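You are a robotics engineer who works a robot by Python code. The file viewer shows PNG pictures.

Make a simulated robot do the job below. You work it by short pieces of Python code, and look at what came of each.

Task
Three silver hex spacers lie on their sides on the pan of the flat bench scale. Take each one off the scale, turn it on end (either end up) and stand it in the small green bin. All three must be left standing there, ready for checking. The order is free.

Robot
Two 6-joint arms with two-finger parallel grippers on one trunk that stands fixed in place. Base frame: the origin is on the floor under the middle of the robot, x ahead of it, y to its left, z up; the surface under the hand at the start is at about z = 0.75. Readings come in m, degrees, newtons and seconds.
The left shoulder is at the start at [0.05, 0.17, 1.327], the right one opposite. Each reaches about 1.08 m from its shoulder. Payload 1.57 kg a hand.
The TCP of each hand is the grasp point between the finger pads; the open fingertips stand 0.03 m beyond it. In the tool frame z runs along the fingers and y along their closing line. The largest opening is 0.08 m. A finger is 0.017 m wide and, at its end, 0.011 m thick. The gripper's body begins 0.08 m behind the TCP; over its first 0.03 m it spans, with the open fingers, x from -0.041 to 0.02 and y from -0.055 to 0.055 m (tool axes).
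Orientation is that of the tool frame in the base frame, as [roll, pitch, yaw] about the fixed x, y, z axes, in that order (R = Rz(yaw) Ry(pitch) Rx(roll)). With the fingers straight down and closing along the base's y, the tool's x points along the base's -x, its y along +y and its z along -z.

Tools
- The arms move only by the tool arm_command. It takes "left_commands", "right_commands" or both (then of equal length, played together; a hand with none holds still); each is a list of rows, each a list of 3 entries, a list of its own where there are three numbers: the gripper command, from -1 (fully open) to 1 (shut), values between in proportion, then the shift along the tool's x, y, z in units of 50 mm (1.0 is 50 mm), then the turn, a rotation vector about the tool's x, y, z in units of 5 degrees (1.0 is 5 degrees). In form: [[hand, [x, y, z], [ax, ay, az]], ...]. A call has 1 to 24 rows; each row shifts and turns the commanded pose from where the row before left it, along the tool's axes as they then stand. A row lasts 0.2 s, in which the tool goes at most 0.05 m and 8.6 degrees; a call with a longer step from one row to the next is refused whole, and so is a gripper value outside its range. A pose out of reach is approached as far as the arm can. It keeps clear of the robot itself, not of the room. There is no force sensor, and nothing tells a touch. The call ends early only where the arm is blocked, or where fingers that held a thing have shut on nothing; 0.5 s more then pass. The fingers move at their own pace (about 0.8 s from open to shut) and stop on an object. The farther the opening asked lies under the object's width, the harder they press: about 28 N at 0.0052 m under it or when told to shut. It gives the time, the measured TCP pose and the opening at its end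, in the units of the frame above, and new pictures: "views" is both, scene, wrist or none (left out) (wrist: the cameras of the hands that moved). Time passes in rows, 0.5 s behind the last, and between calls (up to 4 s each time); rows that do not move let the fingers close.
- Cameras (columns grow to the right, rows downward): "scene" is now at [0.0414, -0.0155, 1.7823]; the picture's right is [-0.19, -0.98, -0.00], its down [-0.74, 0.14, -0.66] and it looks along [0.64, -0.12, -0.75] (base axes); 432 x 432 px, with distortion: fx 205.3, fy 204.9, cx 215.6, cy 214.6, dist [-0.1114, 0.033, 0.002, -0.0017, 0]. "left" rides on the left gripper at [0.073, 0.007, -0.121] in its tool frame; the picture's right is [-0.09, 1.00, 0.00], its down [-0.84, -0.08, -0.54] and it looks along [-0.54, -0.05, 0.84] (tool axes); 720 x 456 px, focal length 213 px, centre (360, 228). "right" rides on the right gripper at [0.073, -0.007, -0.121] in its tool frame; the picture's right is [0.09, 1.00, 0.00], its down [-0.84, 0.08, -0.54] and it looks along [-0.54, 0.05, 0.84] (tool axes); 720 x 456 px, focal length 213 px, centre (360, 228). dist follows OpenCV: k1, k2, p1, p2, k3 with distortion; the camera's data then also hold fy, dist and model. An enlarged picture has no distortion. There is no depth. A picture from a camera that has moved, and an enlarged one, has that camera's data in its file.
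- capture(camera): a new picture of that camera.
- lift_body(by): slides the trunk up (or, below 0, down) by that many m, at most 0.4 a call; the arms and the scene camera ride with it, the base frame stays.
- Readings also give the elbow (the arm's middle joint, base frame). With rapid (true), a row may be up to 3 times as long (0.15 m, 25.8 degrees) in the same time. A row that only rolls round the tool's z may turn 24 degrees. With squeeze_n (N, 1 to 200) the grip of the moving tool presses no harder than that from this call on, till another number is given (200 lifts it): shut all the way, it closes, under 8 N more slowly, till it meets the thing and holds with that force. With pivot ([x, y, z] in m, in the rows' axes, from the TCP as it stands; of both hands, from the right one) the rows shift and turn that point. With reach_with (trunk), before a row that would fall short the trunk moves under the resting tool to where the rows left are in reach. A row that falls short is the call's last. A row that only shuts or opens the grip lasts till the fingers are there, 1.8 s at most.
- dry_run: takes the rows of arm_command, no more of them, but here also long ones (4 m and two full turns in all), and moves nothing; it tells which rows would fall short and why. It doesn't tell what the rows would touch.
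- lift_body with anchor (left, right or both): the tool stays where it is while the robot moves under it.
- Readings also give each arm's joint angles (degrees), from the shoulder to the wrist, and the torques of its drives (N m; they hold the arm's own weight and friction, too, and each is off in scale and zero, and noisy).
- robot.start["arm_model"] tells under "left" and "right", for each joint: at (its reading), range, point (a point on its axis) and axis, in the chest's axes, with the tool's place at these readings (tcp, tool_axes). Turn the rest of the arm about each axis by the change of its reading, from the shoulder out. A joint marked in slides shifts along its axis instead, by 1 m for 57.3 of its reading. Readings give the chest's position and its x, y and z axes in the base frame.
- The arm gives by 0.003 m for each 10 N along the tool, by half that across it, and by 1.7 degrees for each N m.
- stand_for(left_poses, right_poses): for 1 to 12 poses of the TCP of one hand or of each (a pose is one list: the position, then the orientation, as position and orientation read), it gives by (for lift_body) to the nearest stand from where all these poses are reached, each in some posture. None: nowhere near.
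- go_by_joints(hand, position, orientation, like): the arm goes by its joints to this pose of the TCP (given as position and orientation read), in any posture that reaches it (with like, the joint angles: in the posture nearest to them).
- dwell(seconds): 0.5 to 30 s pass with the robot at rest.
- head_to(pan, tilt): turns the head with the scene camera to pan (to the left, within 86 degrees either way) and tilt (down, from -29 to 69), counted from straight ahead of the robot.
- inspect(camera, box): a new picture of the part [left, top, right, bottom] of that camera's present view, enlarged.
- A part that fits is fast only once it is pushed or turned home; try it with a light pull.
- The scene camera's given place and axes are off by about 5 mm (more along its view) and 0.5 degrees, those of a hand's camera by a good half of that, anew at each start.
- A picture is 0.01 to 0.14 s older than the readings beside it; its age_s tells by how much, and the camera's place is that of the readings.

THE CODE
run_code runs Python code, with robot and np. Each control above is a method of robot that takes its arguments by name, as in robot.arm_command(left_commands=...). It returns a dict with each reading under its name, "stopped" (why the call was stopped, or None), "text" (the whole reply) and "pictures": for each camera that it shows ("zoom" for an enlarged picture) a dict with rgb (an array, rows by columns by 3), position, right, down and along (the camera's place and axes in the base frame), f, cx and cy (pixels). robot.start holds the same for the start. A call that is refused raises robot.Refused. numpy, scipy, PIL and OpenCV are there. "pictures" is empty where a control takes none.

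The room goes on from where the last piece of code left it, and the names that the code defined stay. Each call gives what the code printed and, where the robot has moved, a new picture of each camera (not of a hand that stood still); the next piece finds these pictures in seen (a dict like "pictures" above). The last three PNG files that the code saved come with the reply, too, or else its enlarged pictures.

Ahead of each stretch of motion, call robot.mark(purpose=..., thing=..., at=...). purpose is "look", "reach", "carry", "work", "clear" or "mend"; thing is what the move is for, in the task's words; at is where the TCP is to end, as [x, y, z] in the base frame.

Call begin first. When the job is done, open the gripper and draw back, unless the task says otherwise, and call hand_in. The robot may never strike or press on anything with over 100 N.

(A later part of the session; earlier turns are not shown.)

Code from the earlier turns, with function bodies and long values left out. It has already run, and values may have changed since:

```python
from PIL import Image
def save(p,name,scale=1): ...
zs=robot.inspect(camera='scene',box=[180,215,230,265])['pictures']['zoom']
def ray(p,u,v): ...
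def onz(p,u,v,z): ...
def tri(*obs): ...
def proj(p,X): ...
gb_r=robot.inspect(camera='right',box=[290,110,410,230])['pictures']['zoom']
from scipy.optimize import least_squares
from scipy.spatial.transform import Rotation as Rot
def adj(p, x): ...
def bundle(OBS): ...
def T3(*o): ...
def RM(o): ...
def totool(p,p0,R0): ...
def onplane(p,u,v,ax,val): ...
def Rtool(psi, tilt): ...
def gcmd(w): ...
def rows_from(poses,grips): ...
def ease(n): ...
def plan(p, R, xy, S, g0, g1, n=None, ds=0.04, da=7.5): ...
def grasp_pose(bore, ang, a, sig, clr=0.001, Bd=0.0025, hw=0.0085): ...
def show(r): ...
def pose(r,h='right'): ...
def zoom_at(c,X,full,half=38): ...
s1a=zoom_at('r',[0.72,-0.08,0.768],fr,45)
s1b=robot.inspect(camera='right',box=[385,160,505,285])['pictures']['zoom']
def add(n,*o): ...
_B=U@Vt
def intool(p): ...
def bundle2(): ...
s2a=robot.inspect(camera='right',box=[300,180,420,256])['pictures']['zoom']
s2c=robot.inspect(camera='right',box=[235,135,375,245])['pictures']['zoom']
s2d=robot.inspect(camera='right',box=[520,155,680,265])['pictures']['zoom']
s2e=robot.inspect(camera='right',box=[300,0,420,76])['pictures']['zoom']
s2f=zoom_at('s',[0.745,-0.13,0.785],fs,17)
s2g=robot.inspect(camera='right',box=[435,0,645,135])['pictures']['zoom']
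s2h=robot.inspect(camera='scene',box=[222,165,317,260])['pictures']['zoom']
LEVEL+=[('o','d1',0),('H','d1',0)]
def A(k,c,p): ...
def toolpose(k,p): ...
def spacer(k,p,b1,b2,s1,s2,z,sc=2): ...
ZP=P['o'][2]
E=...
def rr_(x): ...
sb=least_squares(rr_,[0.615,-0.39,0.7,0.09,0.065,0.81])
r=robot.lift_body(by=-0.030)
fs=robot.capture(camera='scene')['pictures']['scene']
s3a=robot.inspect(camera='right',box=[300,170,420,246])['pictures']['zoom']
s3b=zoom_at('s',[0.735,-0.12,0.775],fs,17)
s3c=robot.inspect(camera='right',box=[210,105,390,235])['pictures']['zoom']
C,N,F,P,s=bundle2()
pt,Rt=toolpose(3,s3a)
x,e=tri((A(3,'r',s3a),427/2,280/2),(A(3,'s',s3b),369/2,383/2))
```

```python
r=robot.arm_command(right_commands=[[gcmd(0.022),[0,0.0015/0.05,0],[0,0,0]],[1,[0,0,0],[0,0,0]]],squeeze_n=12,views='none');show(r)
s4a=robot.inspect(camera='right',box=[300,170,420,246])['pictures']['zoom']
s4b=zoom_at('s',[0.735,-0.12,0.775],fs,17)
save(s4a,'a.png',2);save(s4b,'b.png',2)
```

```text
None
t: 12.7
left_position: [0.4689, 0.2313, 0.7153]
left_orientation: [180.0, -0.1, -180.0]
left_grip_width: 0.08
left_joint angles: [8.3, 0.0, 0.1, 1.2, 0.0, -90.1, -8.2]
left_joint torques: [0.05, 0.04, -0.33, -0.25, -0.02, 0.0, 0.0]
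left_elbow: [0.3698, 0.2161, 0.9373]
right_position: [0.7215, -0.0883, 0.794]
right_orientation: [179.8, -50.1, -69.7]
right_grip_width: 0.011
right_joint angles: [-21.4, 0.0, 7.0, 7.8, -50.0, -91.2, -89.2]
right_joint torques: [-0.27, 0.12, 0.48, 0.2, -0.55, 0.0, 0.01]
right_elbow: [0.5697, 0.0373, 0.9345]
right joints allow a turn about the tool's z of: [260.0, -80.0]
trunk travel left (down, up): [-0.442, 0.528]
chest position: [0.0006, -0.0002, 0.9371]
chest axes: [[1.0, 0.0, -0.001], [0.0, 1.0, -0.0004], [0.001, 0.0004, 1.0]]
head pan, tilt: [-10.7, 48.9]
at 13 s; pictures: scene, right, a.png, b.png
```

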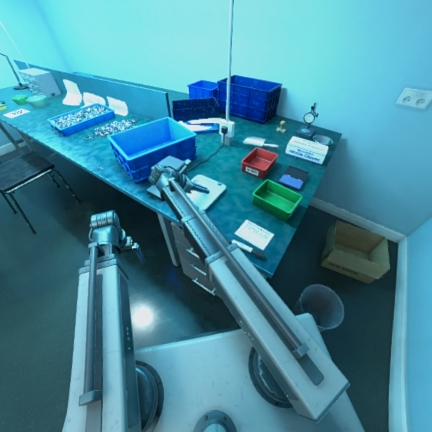

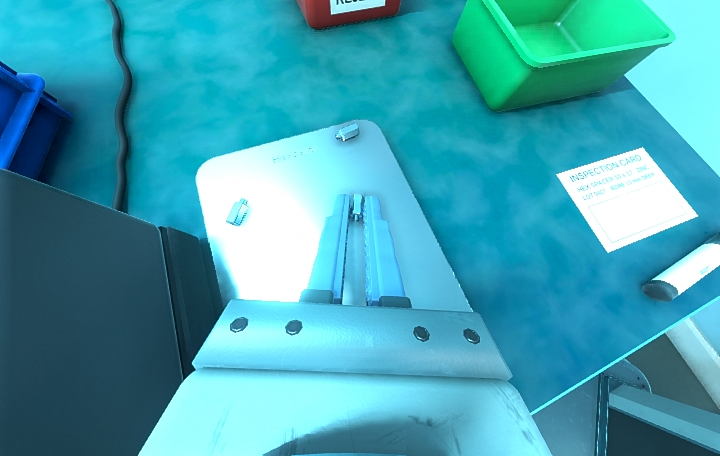

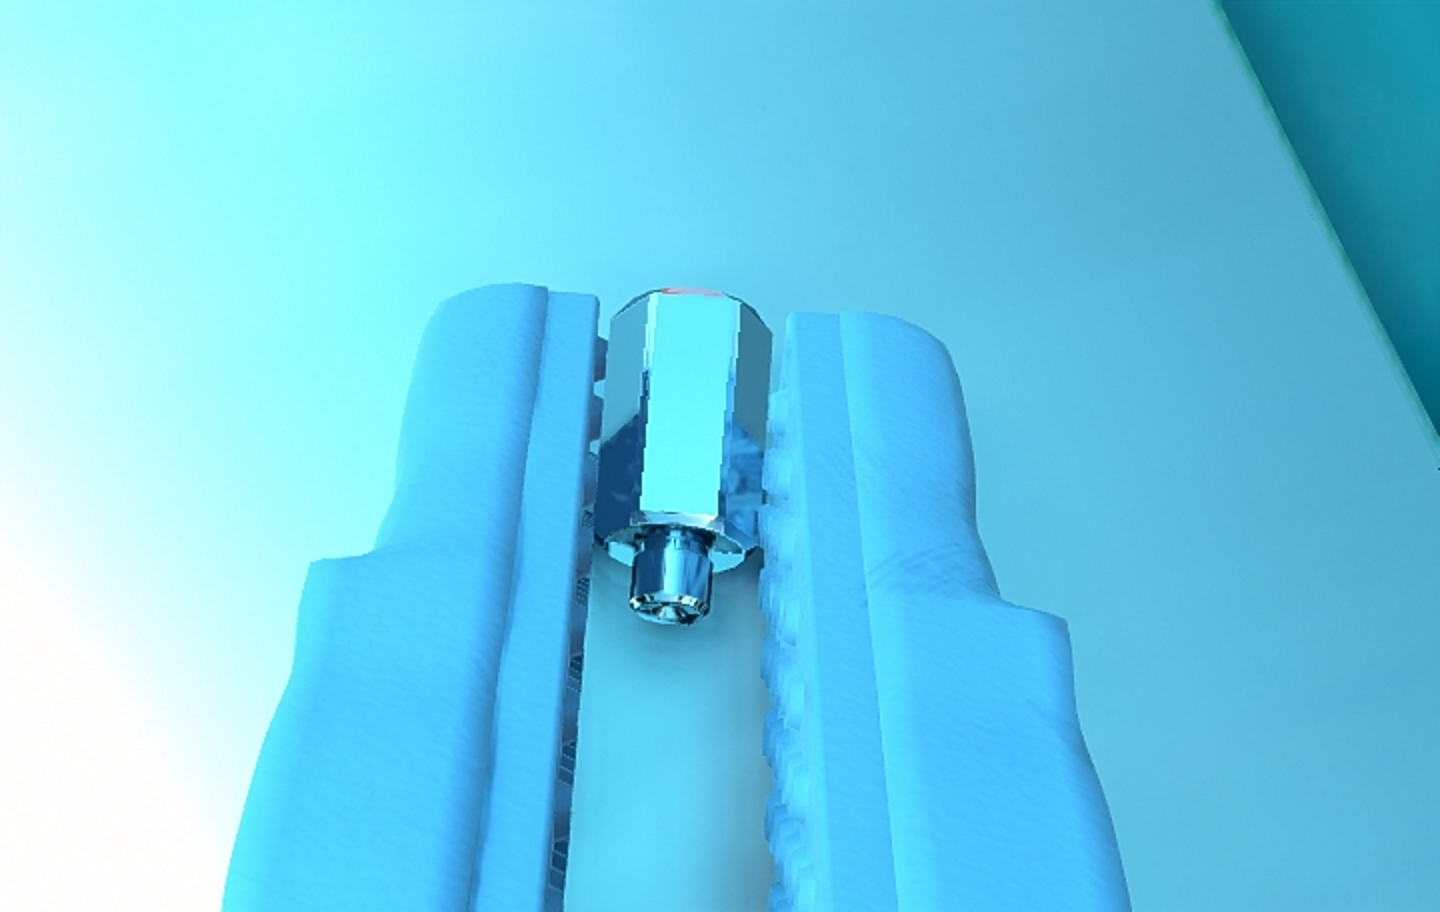

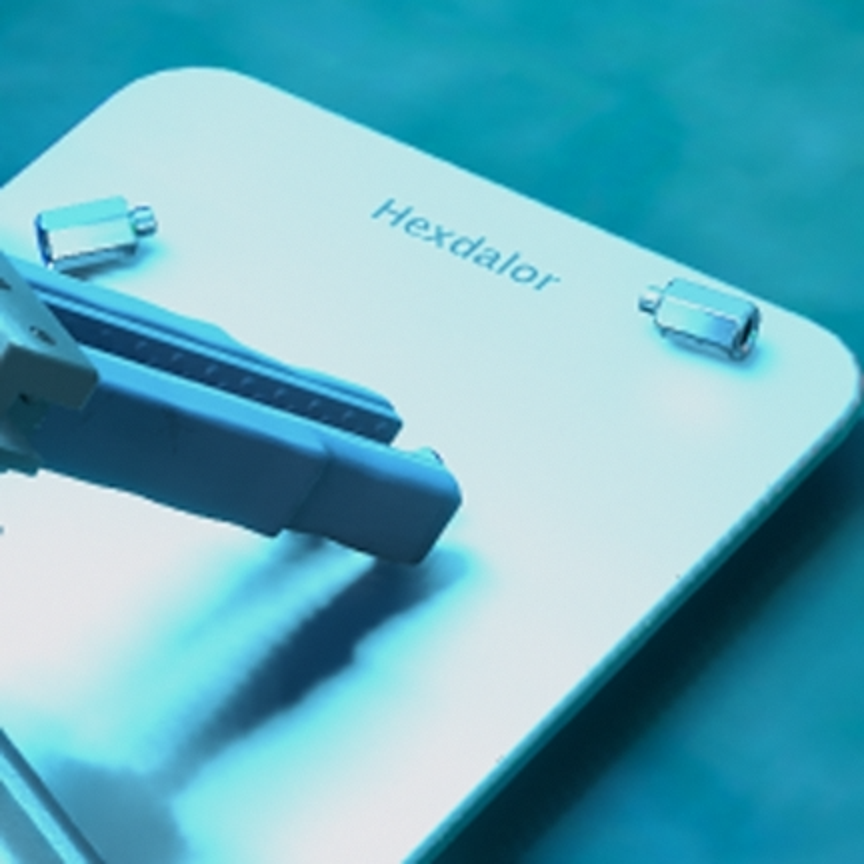

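```python
def boxpts(x,y,z,d=0.004):
    g=[np.linspace(a,b,max(2,int((b-a)/d)+1)) for a,b in (x,y,z)]
    G=np.stack(np.meshgrid(*g,indexing='ij'),-1);m=np.ones(G.shape[:3],bool);m[1:-1,1:-1,1:-1]=False
    return G[m]
def cyl(r,z0,z1):
    return np.array([[r*np.cos(a),r*np.sin(a),z] for a in np.linspace(0,2*np.pi,48) for z in np.arange(z0,z1,0.005)])
def hand(w):
    camb=np.array([0.077,-0.005,-0.125])+boxpts((-.018,.018),(-.018,.018),(-.032,.008))@_B.T
    return {'fing':np.vstack([boxpts((-.0085,.0085),(-w/2-.012,w/2+.012),(0,.03)),boxpts((-.0095,.0095),(-w/2-.017,w/2+.017),(-.065,0)),boxpts((-.013,.013),(-w/2-.02,w/2+.02),(-.08,-.065))]),
      'body':np.vstack([boxpts((-.041,.02),(-.055,.055),(-.125,-.08)),cyl(0.042,-.26,-.11)]),
      'cam':np.vstack([camb,boxpts((.02,.08),(-.018,.008),(-.145,-.12))])}
def sdf(X,c,ang,h):
    a=np.radians(ang);d=X-np.array(c);q=np.abs(np.stack([d[:,0]*np.cos(a)+d[:,1]*np.sin(a),-d[:,0]*np.sin(a)+d[:,1]*np.cos(a),d[:,2]],1))-np.array(h)
    return (np.linalg.norm(np.maximum(q,0),axis=1)+np.minimum(q.max(1),0)).min()
BC=np.array([0.6131,-0.3888,0]);BA=40.2;bu=np.array([np.cos(np.radians(BA)),np.sin(np.radians(BA)),0]);bv=np.array([-bu[1],bu[0],0]);UP=np.array([0,0,1.])
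OB={'bin':[(BC+sg*0.0855*bu+0.7795*UP,BA,(0.0045,0.067,0.0295)) for sg in(1,-1)]+[(BC+sg*0.0625*bv+0.7795*UP,BA,(0.09,0.0045,0.0295)) for sg in(1,-1)],
 'printer':[((0.831,0.047,0.8075),44.5,(0.053,0.061,0.0575))],'red':[((0.885,-0.402,0.78),45,(0.06,0.08,0.03))],
 'scale':[((0.735,-0.069,0.759),44.5,(0.083,0.11,0.009))],'table':[((0.7,-0.3,0.70),45,(0.3,0.3,0.05))]}
def clear(p,R,w=0.012,det=False):
    H=hand(w);o={}
    for n,bs in OB.items():
        d={k:round(float(min(sdf(p+X@R.T,*b) for b in bs)),4) for k,X in H.items()}
        if min(d.values())<0.04:o[n]=d if det else min(d.values())
    return o
ZF=0.753
def place_pose(u,v,R,ct): return BC+u*bu+v*bv+(ZF+0.0085)*UP-R@ct
ct1=np.array([-0.0015,0,0.0309])
for b in (40,45,50,53):
    for u in (-0.01,0,0.015,0.03,0.04):
        R=Rtool(180+BA,-b);print(b,u,clear(place_pose(u,-0.015,R,ct1),R,0.026,True)['bin'])
def bore(c,ang): return np.array(c[:2])-0.0085*np.array([np.cos(np.radians(ang)),np.sin(np.radians(ang))])
ZP=0.7677
for a in (37,40,42,45):
    p,R=grasp_pose(bore([0.7647,-0.172],53.4),53.4,a,-1,hw=0.008,Bd=0.003);print('corner',a,clear(p,R,0.03,True))
for a,sg in ((50,1),(45,1),(45,-1)):
    p,R=grasp_pose(bore([0.8105,-0.0628],-81.9),-81.9,a,sg,hw=0.008,Bd=0.003);print('prn',a,sg,clear(p,R,0.03,True))
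Rp1=Rtool(180+BA,-40);pp1=place_pose(0.03,-0.018,Rp1,ct1)
pc=np.array([0.7215,-0.0877,0.7943]);Rc=RM([179.8,-50.05,-69.75])
for lift in (0.08,0.09,0.1,0.11,0.12):
    rr,ps=plan(pc+lift*UP,Rc,pp1,Rp1,1,1);m={}
    for p,R in ps:
        for k,v in clear(p,R).items():m[k]=min(m.get(k,1),v)
    print(lift,len(rr),m)
print(pp1,robot.dry_run(right_commands=rr)['text'])
```

```text
40 -0.01 {'fing': 0.013, 'body': 0.0249, 'cam': 0.0631}
40 0 {'fing': 0.013, 'body': 0.0236, 'cam': 0.0567}
40 0.015 {'fing': 0.013, 'body': 0.0236, 'cam': 0.047}
40 0.03 {'fing': 0.013, 'body': 0.0236, 'cam': 0.036}
40 0.04 {'fing': 0.013, 'body': 0.0236, 'cam': 0.0264}
45 -0.01 {'fing': 0.0056, 'body': 0.0208, 'cam': 0.0608}
45 0 {'fing': 0.0105, 'body': 0.0161, 'cam': 0.0537}
45 0.015 {'fing': 0.013, 'body': 0.0157, 'cam': 0.0431}
45 0.03 {'fing': 0.013, 'body': 0.0157, 'cam': 0.0325}
45 0.04 {'fing': 0.013, 'body': 0.0157, 'cam': 0.0254}
50 -0.01 {'fing': -0.0002, 'body': 0.0192, 'cam': 0.0594}
50 0 {'fing': 0.003, 'body': 0.0114, 'cam': 0.0514}
50 0.015 {'fing': 0.0105, 'body': 0.0073, 'cam': 0.04}
50 0.03 {'fing': 0.0105, 'body': 0.0073, 'cam': 0.0285}
50 0.04 {'fing': 0.0105, 'body': 0.0073, 'cam': 0.0208}
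53 -0.01 {'fing': -0.0033, 'body': 0.0184, 'cam': 0.0595}
53 0 {'fing': -0.0014, 'body': 0.0105, 'cam': 0.0507}
53 0.015 {'fing': 0.0054, 'body': 0.0021, 'cam': 0.0385}
53 0.03 {'fing': 0.01, 'body': 0.0021, 'cam': 0.0265}
53 0.04 {'fing': 0.01, 'body': 0.0021, 'cam': 0.0185}
corner 37 {'printer': {'fing': 0.0761, 'body': 0.0277, 'cam': 0.0886}, 'scale': {'fing': 0.0004, 'body': 0.0687, 'cam': 0.1373}, 'table': {'fing': 0.0184, 'body': 0.0867, 'cam': 0.1553}}
corner 40 {'printer': {'fing': 0.0723, 'body': 0.0219, 'cam': 0.0804}, 'scale': {'fing': 0.0004, 'body': 0.0638, 'cam': 0.1336}, 'table': {'fing': 0.0184, 'body': 0.0818, 'cam': 0.1516}}
corner 42 {'printer': {'fing': 0.0699, 'body': 0.0167, 'cam': 0.0749}, 'scale': {'fing': 0.0004, 'body': 0.0604, 'cam': 0.1309}, 'table': {'fing': 0.0184, 'body': 0.0784, 'cam': 0.1489}}
corner 45 {'printer': {'fing': 0.0664, 'body': 0.0097, 'cam': 0.0667}, 'scale': {'fing': 0.0003, 'body': 0.0551, 'cam': 0.1266}, 'table': {'fing': 0.0183, 'body': 0.0731, 'cam': 0.1446}}
prn 50 1 {'printer': {'fing': 0.0196, 'body': 0.0837, 'cam': 0.1531}, 'scale': {'fing': 0.0003, 'body': 0.0622, 'cam': 0.0685}, 'table': {'fing': 0.0183, 'body': 0.0802, 'cam': 0.0454}}
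prn 45 1 {'printer': {'fing': 0.0195, 'body': 0.076, 'cam': 0.1461}, 'scale': {'fing': 0.0003, 'body': 0.07, 'cam': 0.0738}, 'table': {'fing': 0.0183, 'body': 0.088, 'cam': 0.0591}}
prn 45 -1 {'printer': {'fing': 0.0195, 'body': 0.0891, 'cam': 0.0943}, 'scale': {'fing': 0.0003, 'body': 0.0551, 'cam': 0.1266}, 'table': {'fing': 0.0183, 'body': 0.0731, 'cam': 0.1446}}
0.08 17 {'scale': 0.0285, 'table': 0.0189, 'bin': -0.0045}
0.09 17 {'scale': 0.0367, 'table': 0.0289, 'bin': -0.0045}
0.1 17 {'bin': -0.0044, 'table': 0.0389}
0.11 17 {'bin': -0.002}
0.12 17 {'bin': 0.0034}
[ 0.6316 -0.3967  0.7842] every row is in reach
at 13 s; pictures: scene
```

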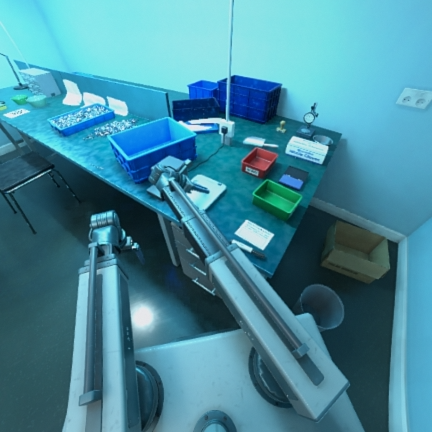

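```python
pp1=place_pose(0.045,-0.012,Rp1,ct1)
robot.mark(purpose='carry',thing='silver hex spacer (first) to the small green bin',at=list(map(float,pp1)))
r=robot.lift_body(by=0.145);print(r['stopped'],r['right_position'],r['right_grip_width'])
s5a=robot.inspect(camera='right',box=[300,170,420,246])['pictures']['zoom'];save(s5a,'a.png',2)
if r['right_grip_width']>0.008:
    rr,ps=plan(pc+0.145*UP,Rc,pp1,Rp1,1,1);m={}
    for p,R in ps:
        for k,v in clear(p,R).items():m[k]=min(m.get(k,1),v)
    print(m);assert min(m.values())>0.02
    r=robot.arm_command(right_commands=rr,views='both');show(r);print('want',ps[-1][0],Rot.from_matrix(Rp1).as_euler('xyz',degrees=True))
    fs=r['pictures']['scene'];p,R=pose(r)
    s6a=robot.inspect(camera='right',box=[300,170,420,246])['pictures']['zoom'];save(s6a,'b.png',2)
    s6b=zoom_at('s',p+R@ct1-0.04*UP,fs,36);save(s6b,'c.png',2)
```

```text
None [0.7231, -0.0885, 0.9407] 0.011
{'bin': 0.0297}
stopped in row 12 (right hand): the held thing left the tool; the commanded pose is now the measured one
t: 17.3
left_position: [0.4682, 0.2303, 0.8606]
left_orientation: [180.0, -0.1, -180.0]
left_grip_width: 0.08
left_joint angles: [8.2, 0.0, 0.1, 1.2, 0.0, -90.1, -8.2]
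left_joint torques: [-0.58, 0.03, -0.24, 0.2, -0.03, -0.03, 0.02]
left_elbow: [0.3687, 0.2162, 1.0797]
right_position: [0.6665, -0.2868, 0.8708]
right_orientation: [-166.8, 11.7, -115.8]
right_grip_width: 0.0001
right_joint angles: [13.7, 0.0, 4.4, 5.2, 8.7, -74.6, -77.7]
right_joint torques: [0.11, 0.13, 0.31, 0.32, 0.16, 0.15, 0.02]
right_elbow: [0.5041, -0.2815, 1.0807]
right joints allow a turn about the tool's z of: [250.0, -90.0]
trunk travel left (down, up): [-0.587, 0.383]
chest position: [0.0015, -0.0001, 1.0811]
chest axes: [[1.0, 0.0001, -0.0011], [-0.0001, 1.0, 0.0], [0.0011, 0.0, 1.0]]
head pan, tilt: [-10.7, 48.9]
stopped in row 12 (right hand): the held thing left the tool; the commanded pose is now the measured one
want [ 0.6392 -0.3825  0.912 ] [ 180.    40.  -139.8]
at 17 s; pictures: scene, right, left, a.png, b.png, c.png
```

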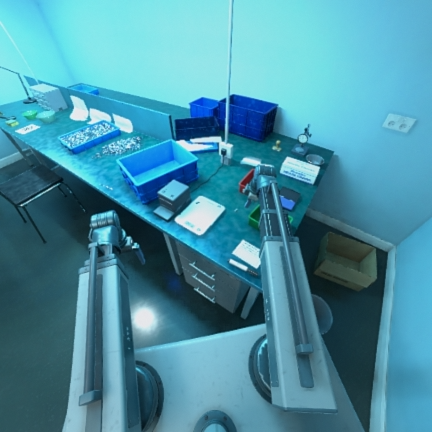

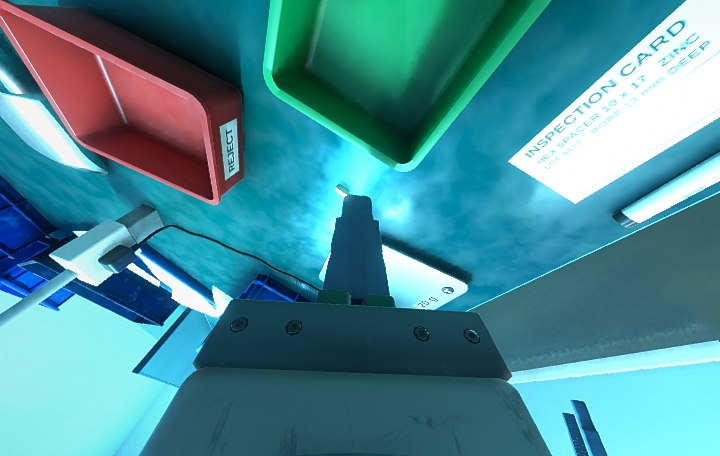

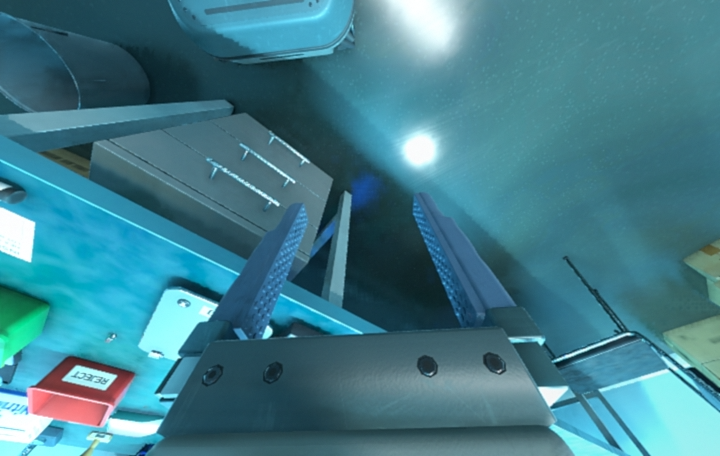

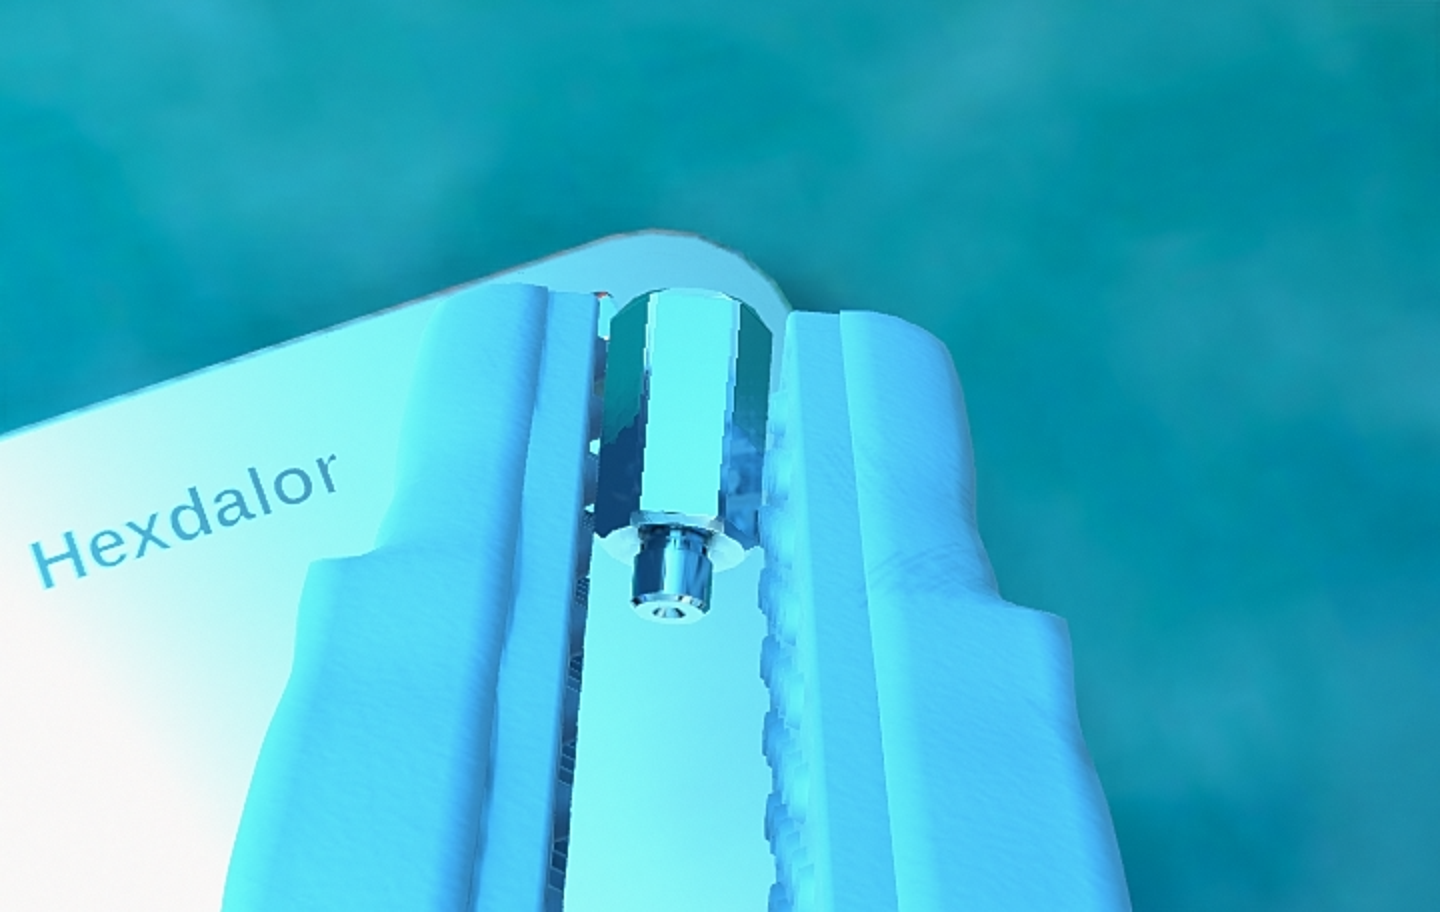

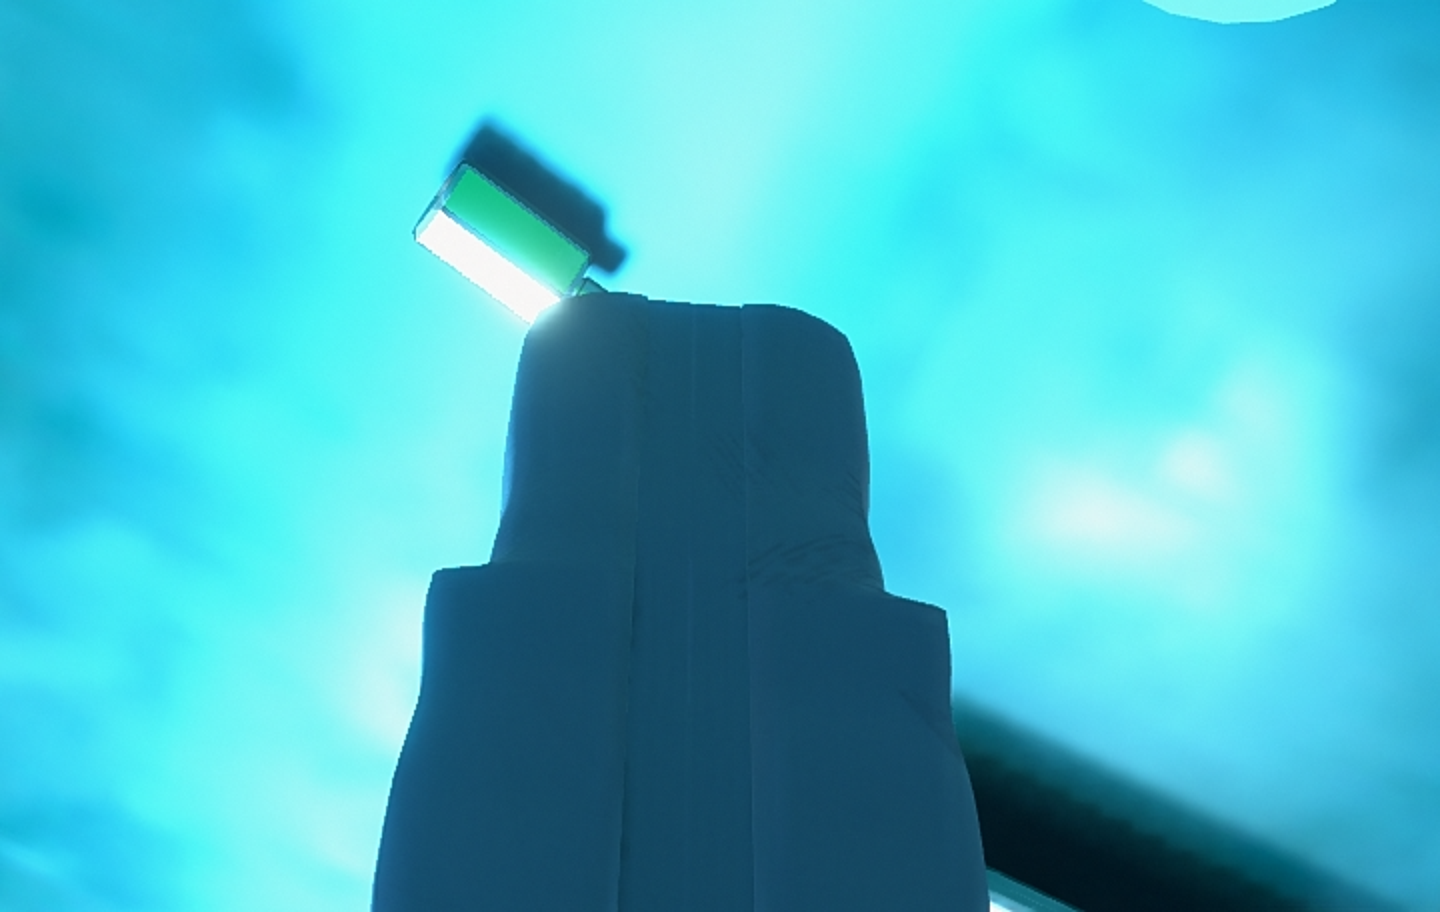

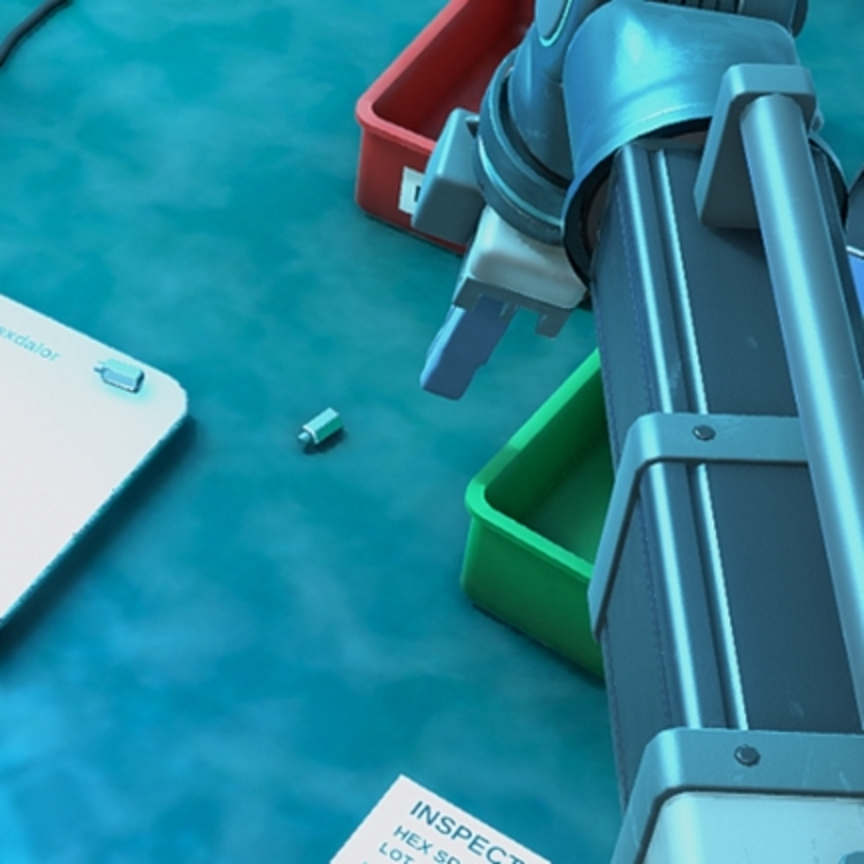

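```python
ims=[Image.fromarray(p['rgb'][135:325,280:410]).resize((130*5,190*5),Image.BICUBIC) for p in (s4a,s5a)]
W=Image.new('RGB',(1300,950));W.paste(ims[0],(0,0));W.paste(ims[1],(650,0));W.save('a.png')
fl=robot.capture(camera='left')['pictures']['left']
x,e=tri((A(6,'r',s6a),503/2,243/2),(A(6,'s',s6b),323/2,426/2));print(x,e)
s6c=zoom_at('s',x,fs,15);save(s6c,'b.png',2)
s6d=robot.inspect(camera='left',box=[50,280,210,395])['pictures']['zoom'];save(s6d,'c.png',2)
for c,p,e in (('r',s6a,((441,209),(562,297))),):
    a=onz(A(6,c,p),e[0][0]/2,e[0][1]/2,0.7594);b=onz(A(6,c,p),e[1][0]/2,e[1][1]/2,0.7594);print(a,b,np.linalg.norm(b-a),np.degrees(np.arctan2(*(b-a)[[1,0]])))
```

```text
[ 0.7347 -0.2562  0.7547] [0.0001, 0.0001]
[ 0.7365 -0.2642  0.7594] [ 0.7283 -0.2509  0.7594] 0.01563211617622937 121.78895549053516
at 17 s; pictures: a.png, b.png, c.png
```

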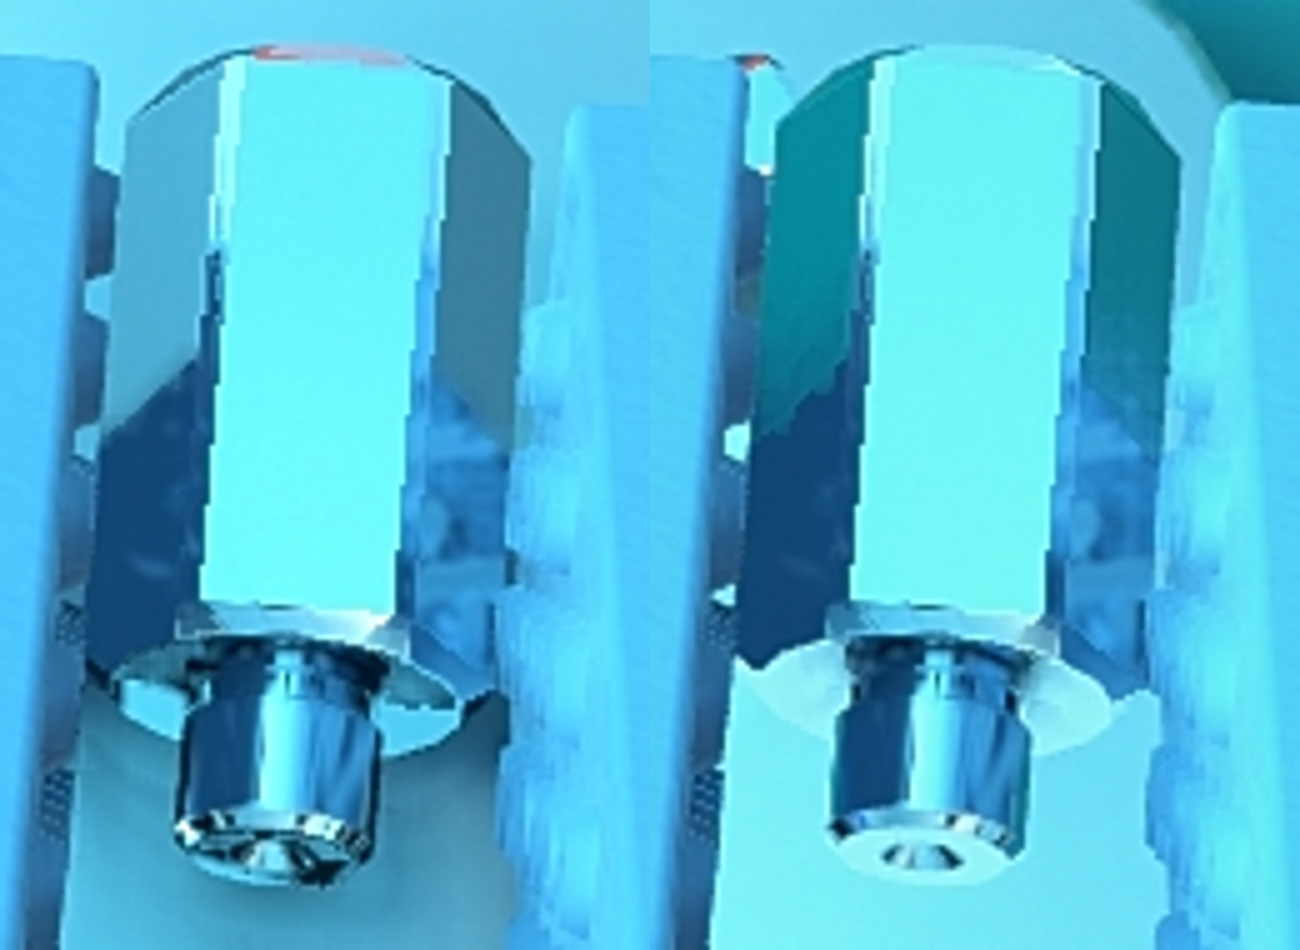

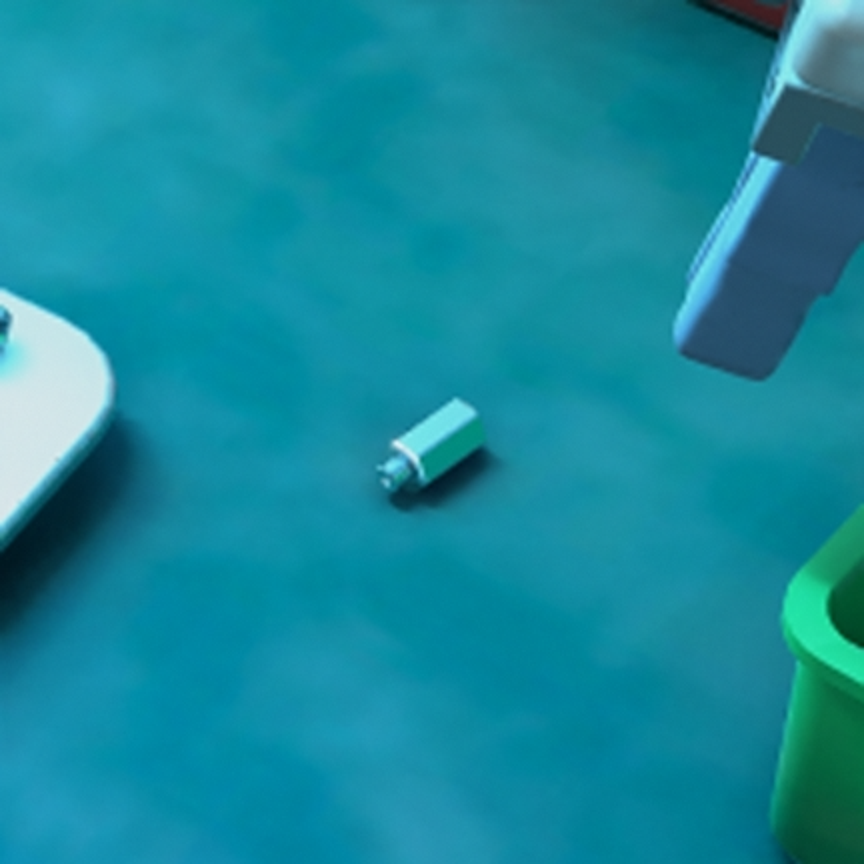

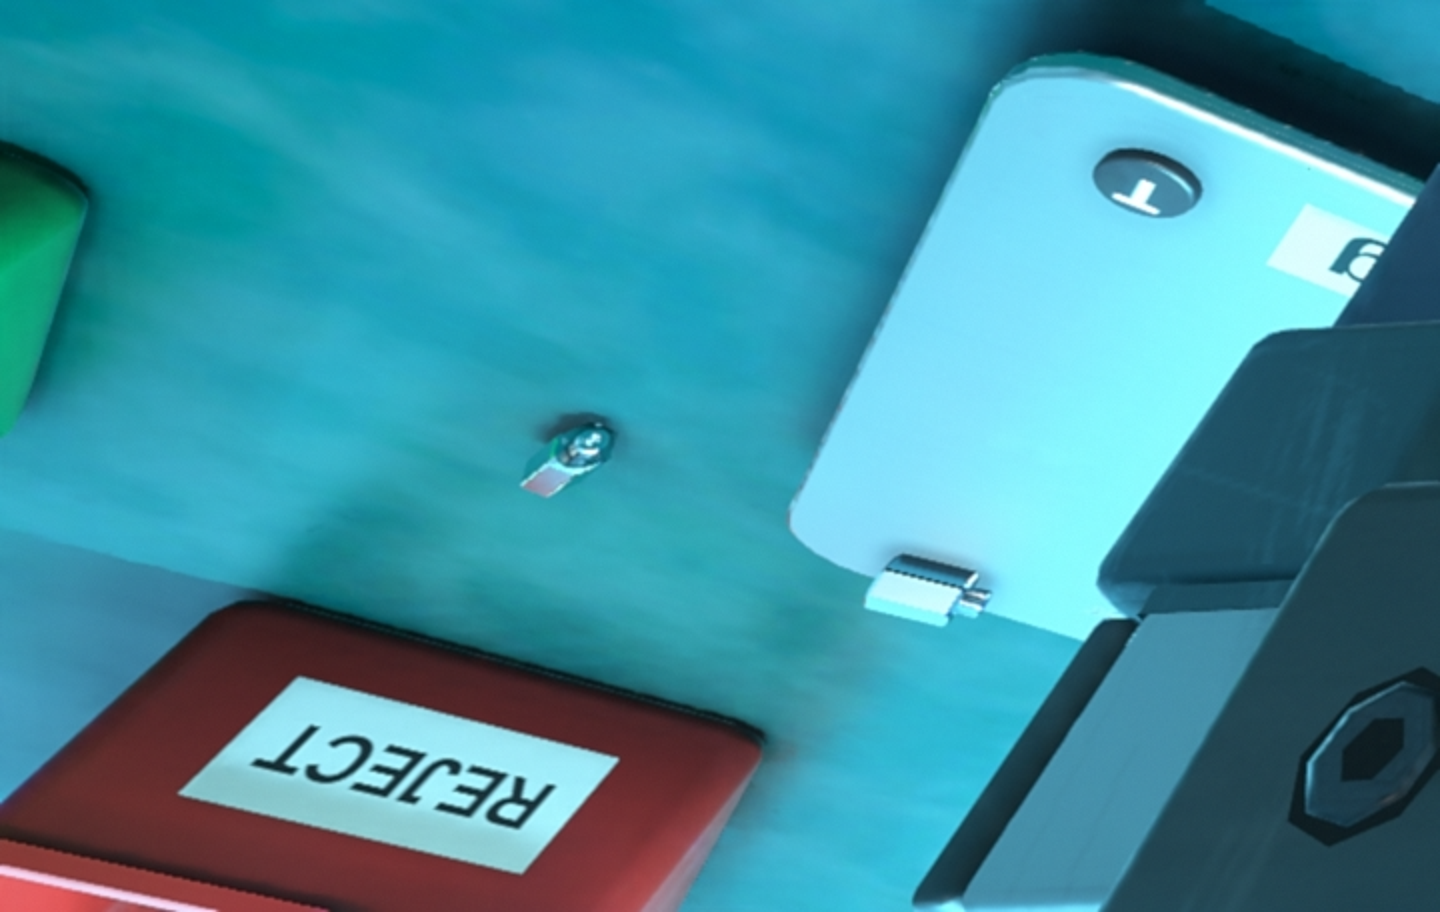

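```python
def pathclear(ps,w=0.03):
    m={}
    for p,R in ps:
        for k,v in clear(p,R,w).items():m[k]=min(m.get(k,1),v)
    return m
ZP=0.7494
pg,Rg=grasp_pose(bore([0.7347,-0.2562],121.8),121.8,50,-1,hw=0.008,Bd=0.0022,clr=0.0003)
print(pg,clear(pg,Rg,0.033,True))
pc,Rc=pose(r)
rr,ps=plan(pc,Rc,pg,Rg,1,gcmd(0.032));m=pathclear(ps);print(len(rr),m);assert min(m.values(),default=1)>0.02
robot.mark(purpose='mend',thing='dropped silver hex spacer on the bench',at=list(map(float,pg)))
r=robot.arm_command(right_commands=rr,views='none');print(r['stopped'],r['right_position'],r['right_orientation'],'want',ps[-1][0],Rot.from_matrix(Rg).as_euler('xyz',degrees=True))
assert r['stopped'] is None
r=robot.lift_body(by=-0.140);show(r)
fs=robot.capture(camera='scene')['pictures']['scene']
s7a=robot.inspect(camera='right',box=[300,170,420,246])['pictures']['zoom'];save(s7a,'a.png',2)
s7b=zoom_at('s',[0.745,-0.245,0.77],fs,22);save(s7b,'b.png',2)
s7c=robot.inspect(camera='right',box=[180,40,340,160])['pictures']['zoom'];save(s7c,'c.png',2)
```

```text
[ 0.7232 -0.2377  0.7751] {'scale': {'fing': 0.0093, 'body': 0.0271, 'cam': 0.0999}, 'table': {'fing': -0.0007, 'body': 0.0451, 'cam': 0.1176}}
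13 {'bin': 0.0257}
None [0.7237, -0.2375, 0.938] [179.8, -49.9, -58.0] want [ 0.7232 -0.2377  0.9391] [180.  -50.  -58.2]
None
t: 22.9
left_position: [0.469, 0.2302, 0.7211]
left_orientation: [180.0, -0.1, -180.0]
left_grip_width: 0.08
left_joint angles: [8.2, 0.0, 0.1, 1.2, 0.0, -90.1, -8.2]
left_joint torques: [-0.14, 0.06, -0.56, -0.24, -0.01, -0.01, 0.0]
left_elbow: [0.3703, 0.2165, 0.9441]
right_position: [0.7238, -0.2361, 0.8]
right_orientation: [-179.9, -50.3, -58.1]
right_grip_width: 0.0317
right_joint angles: [-7.5, 0.0, 5.0, 5.7, -47.6, -71.4, -106.2]
right_joint torques: [-0.07, 0.12, -0.13, 0.28, -0.66, 0.19, -0.03]
right_elbow: [0.5339, -0.1033, 0.9419]
trunk travel left (down, up): [-0.447, 0.523]
chest position: [0.0009, 0.0001, 0.9414]
chest axes: [[1.0, 0.0, -0.0011], [0.0, 1.0, -0.0002], [0.0011, 0.0002, 1.0]]
head pan, tilt: [-10.7, 48.9]
at 23 s; pictures: scene, right, left, a.png, b.png, c.png
```

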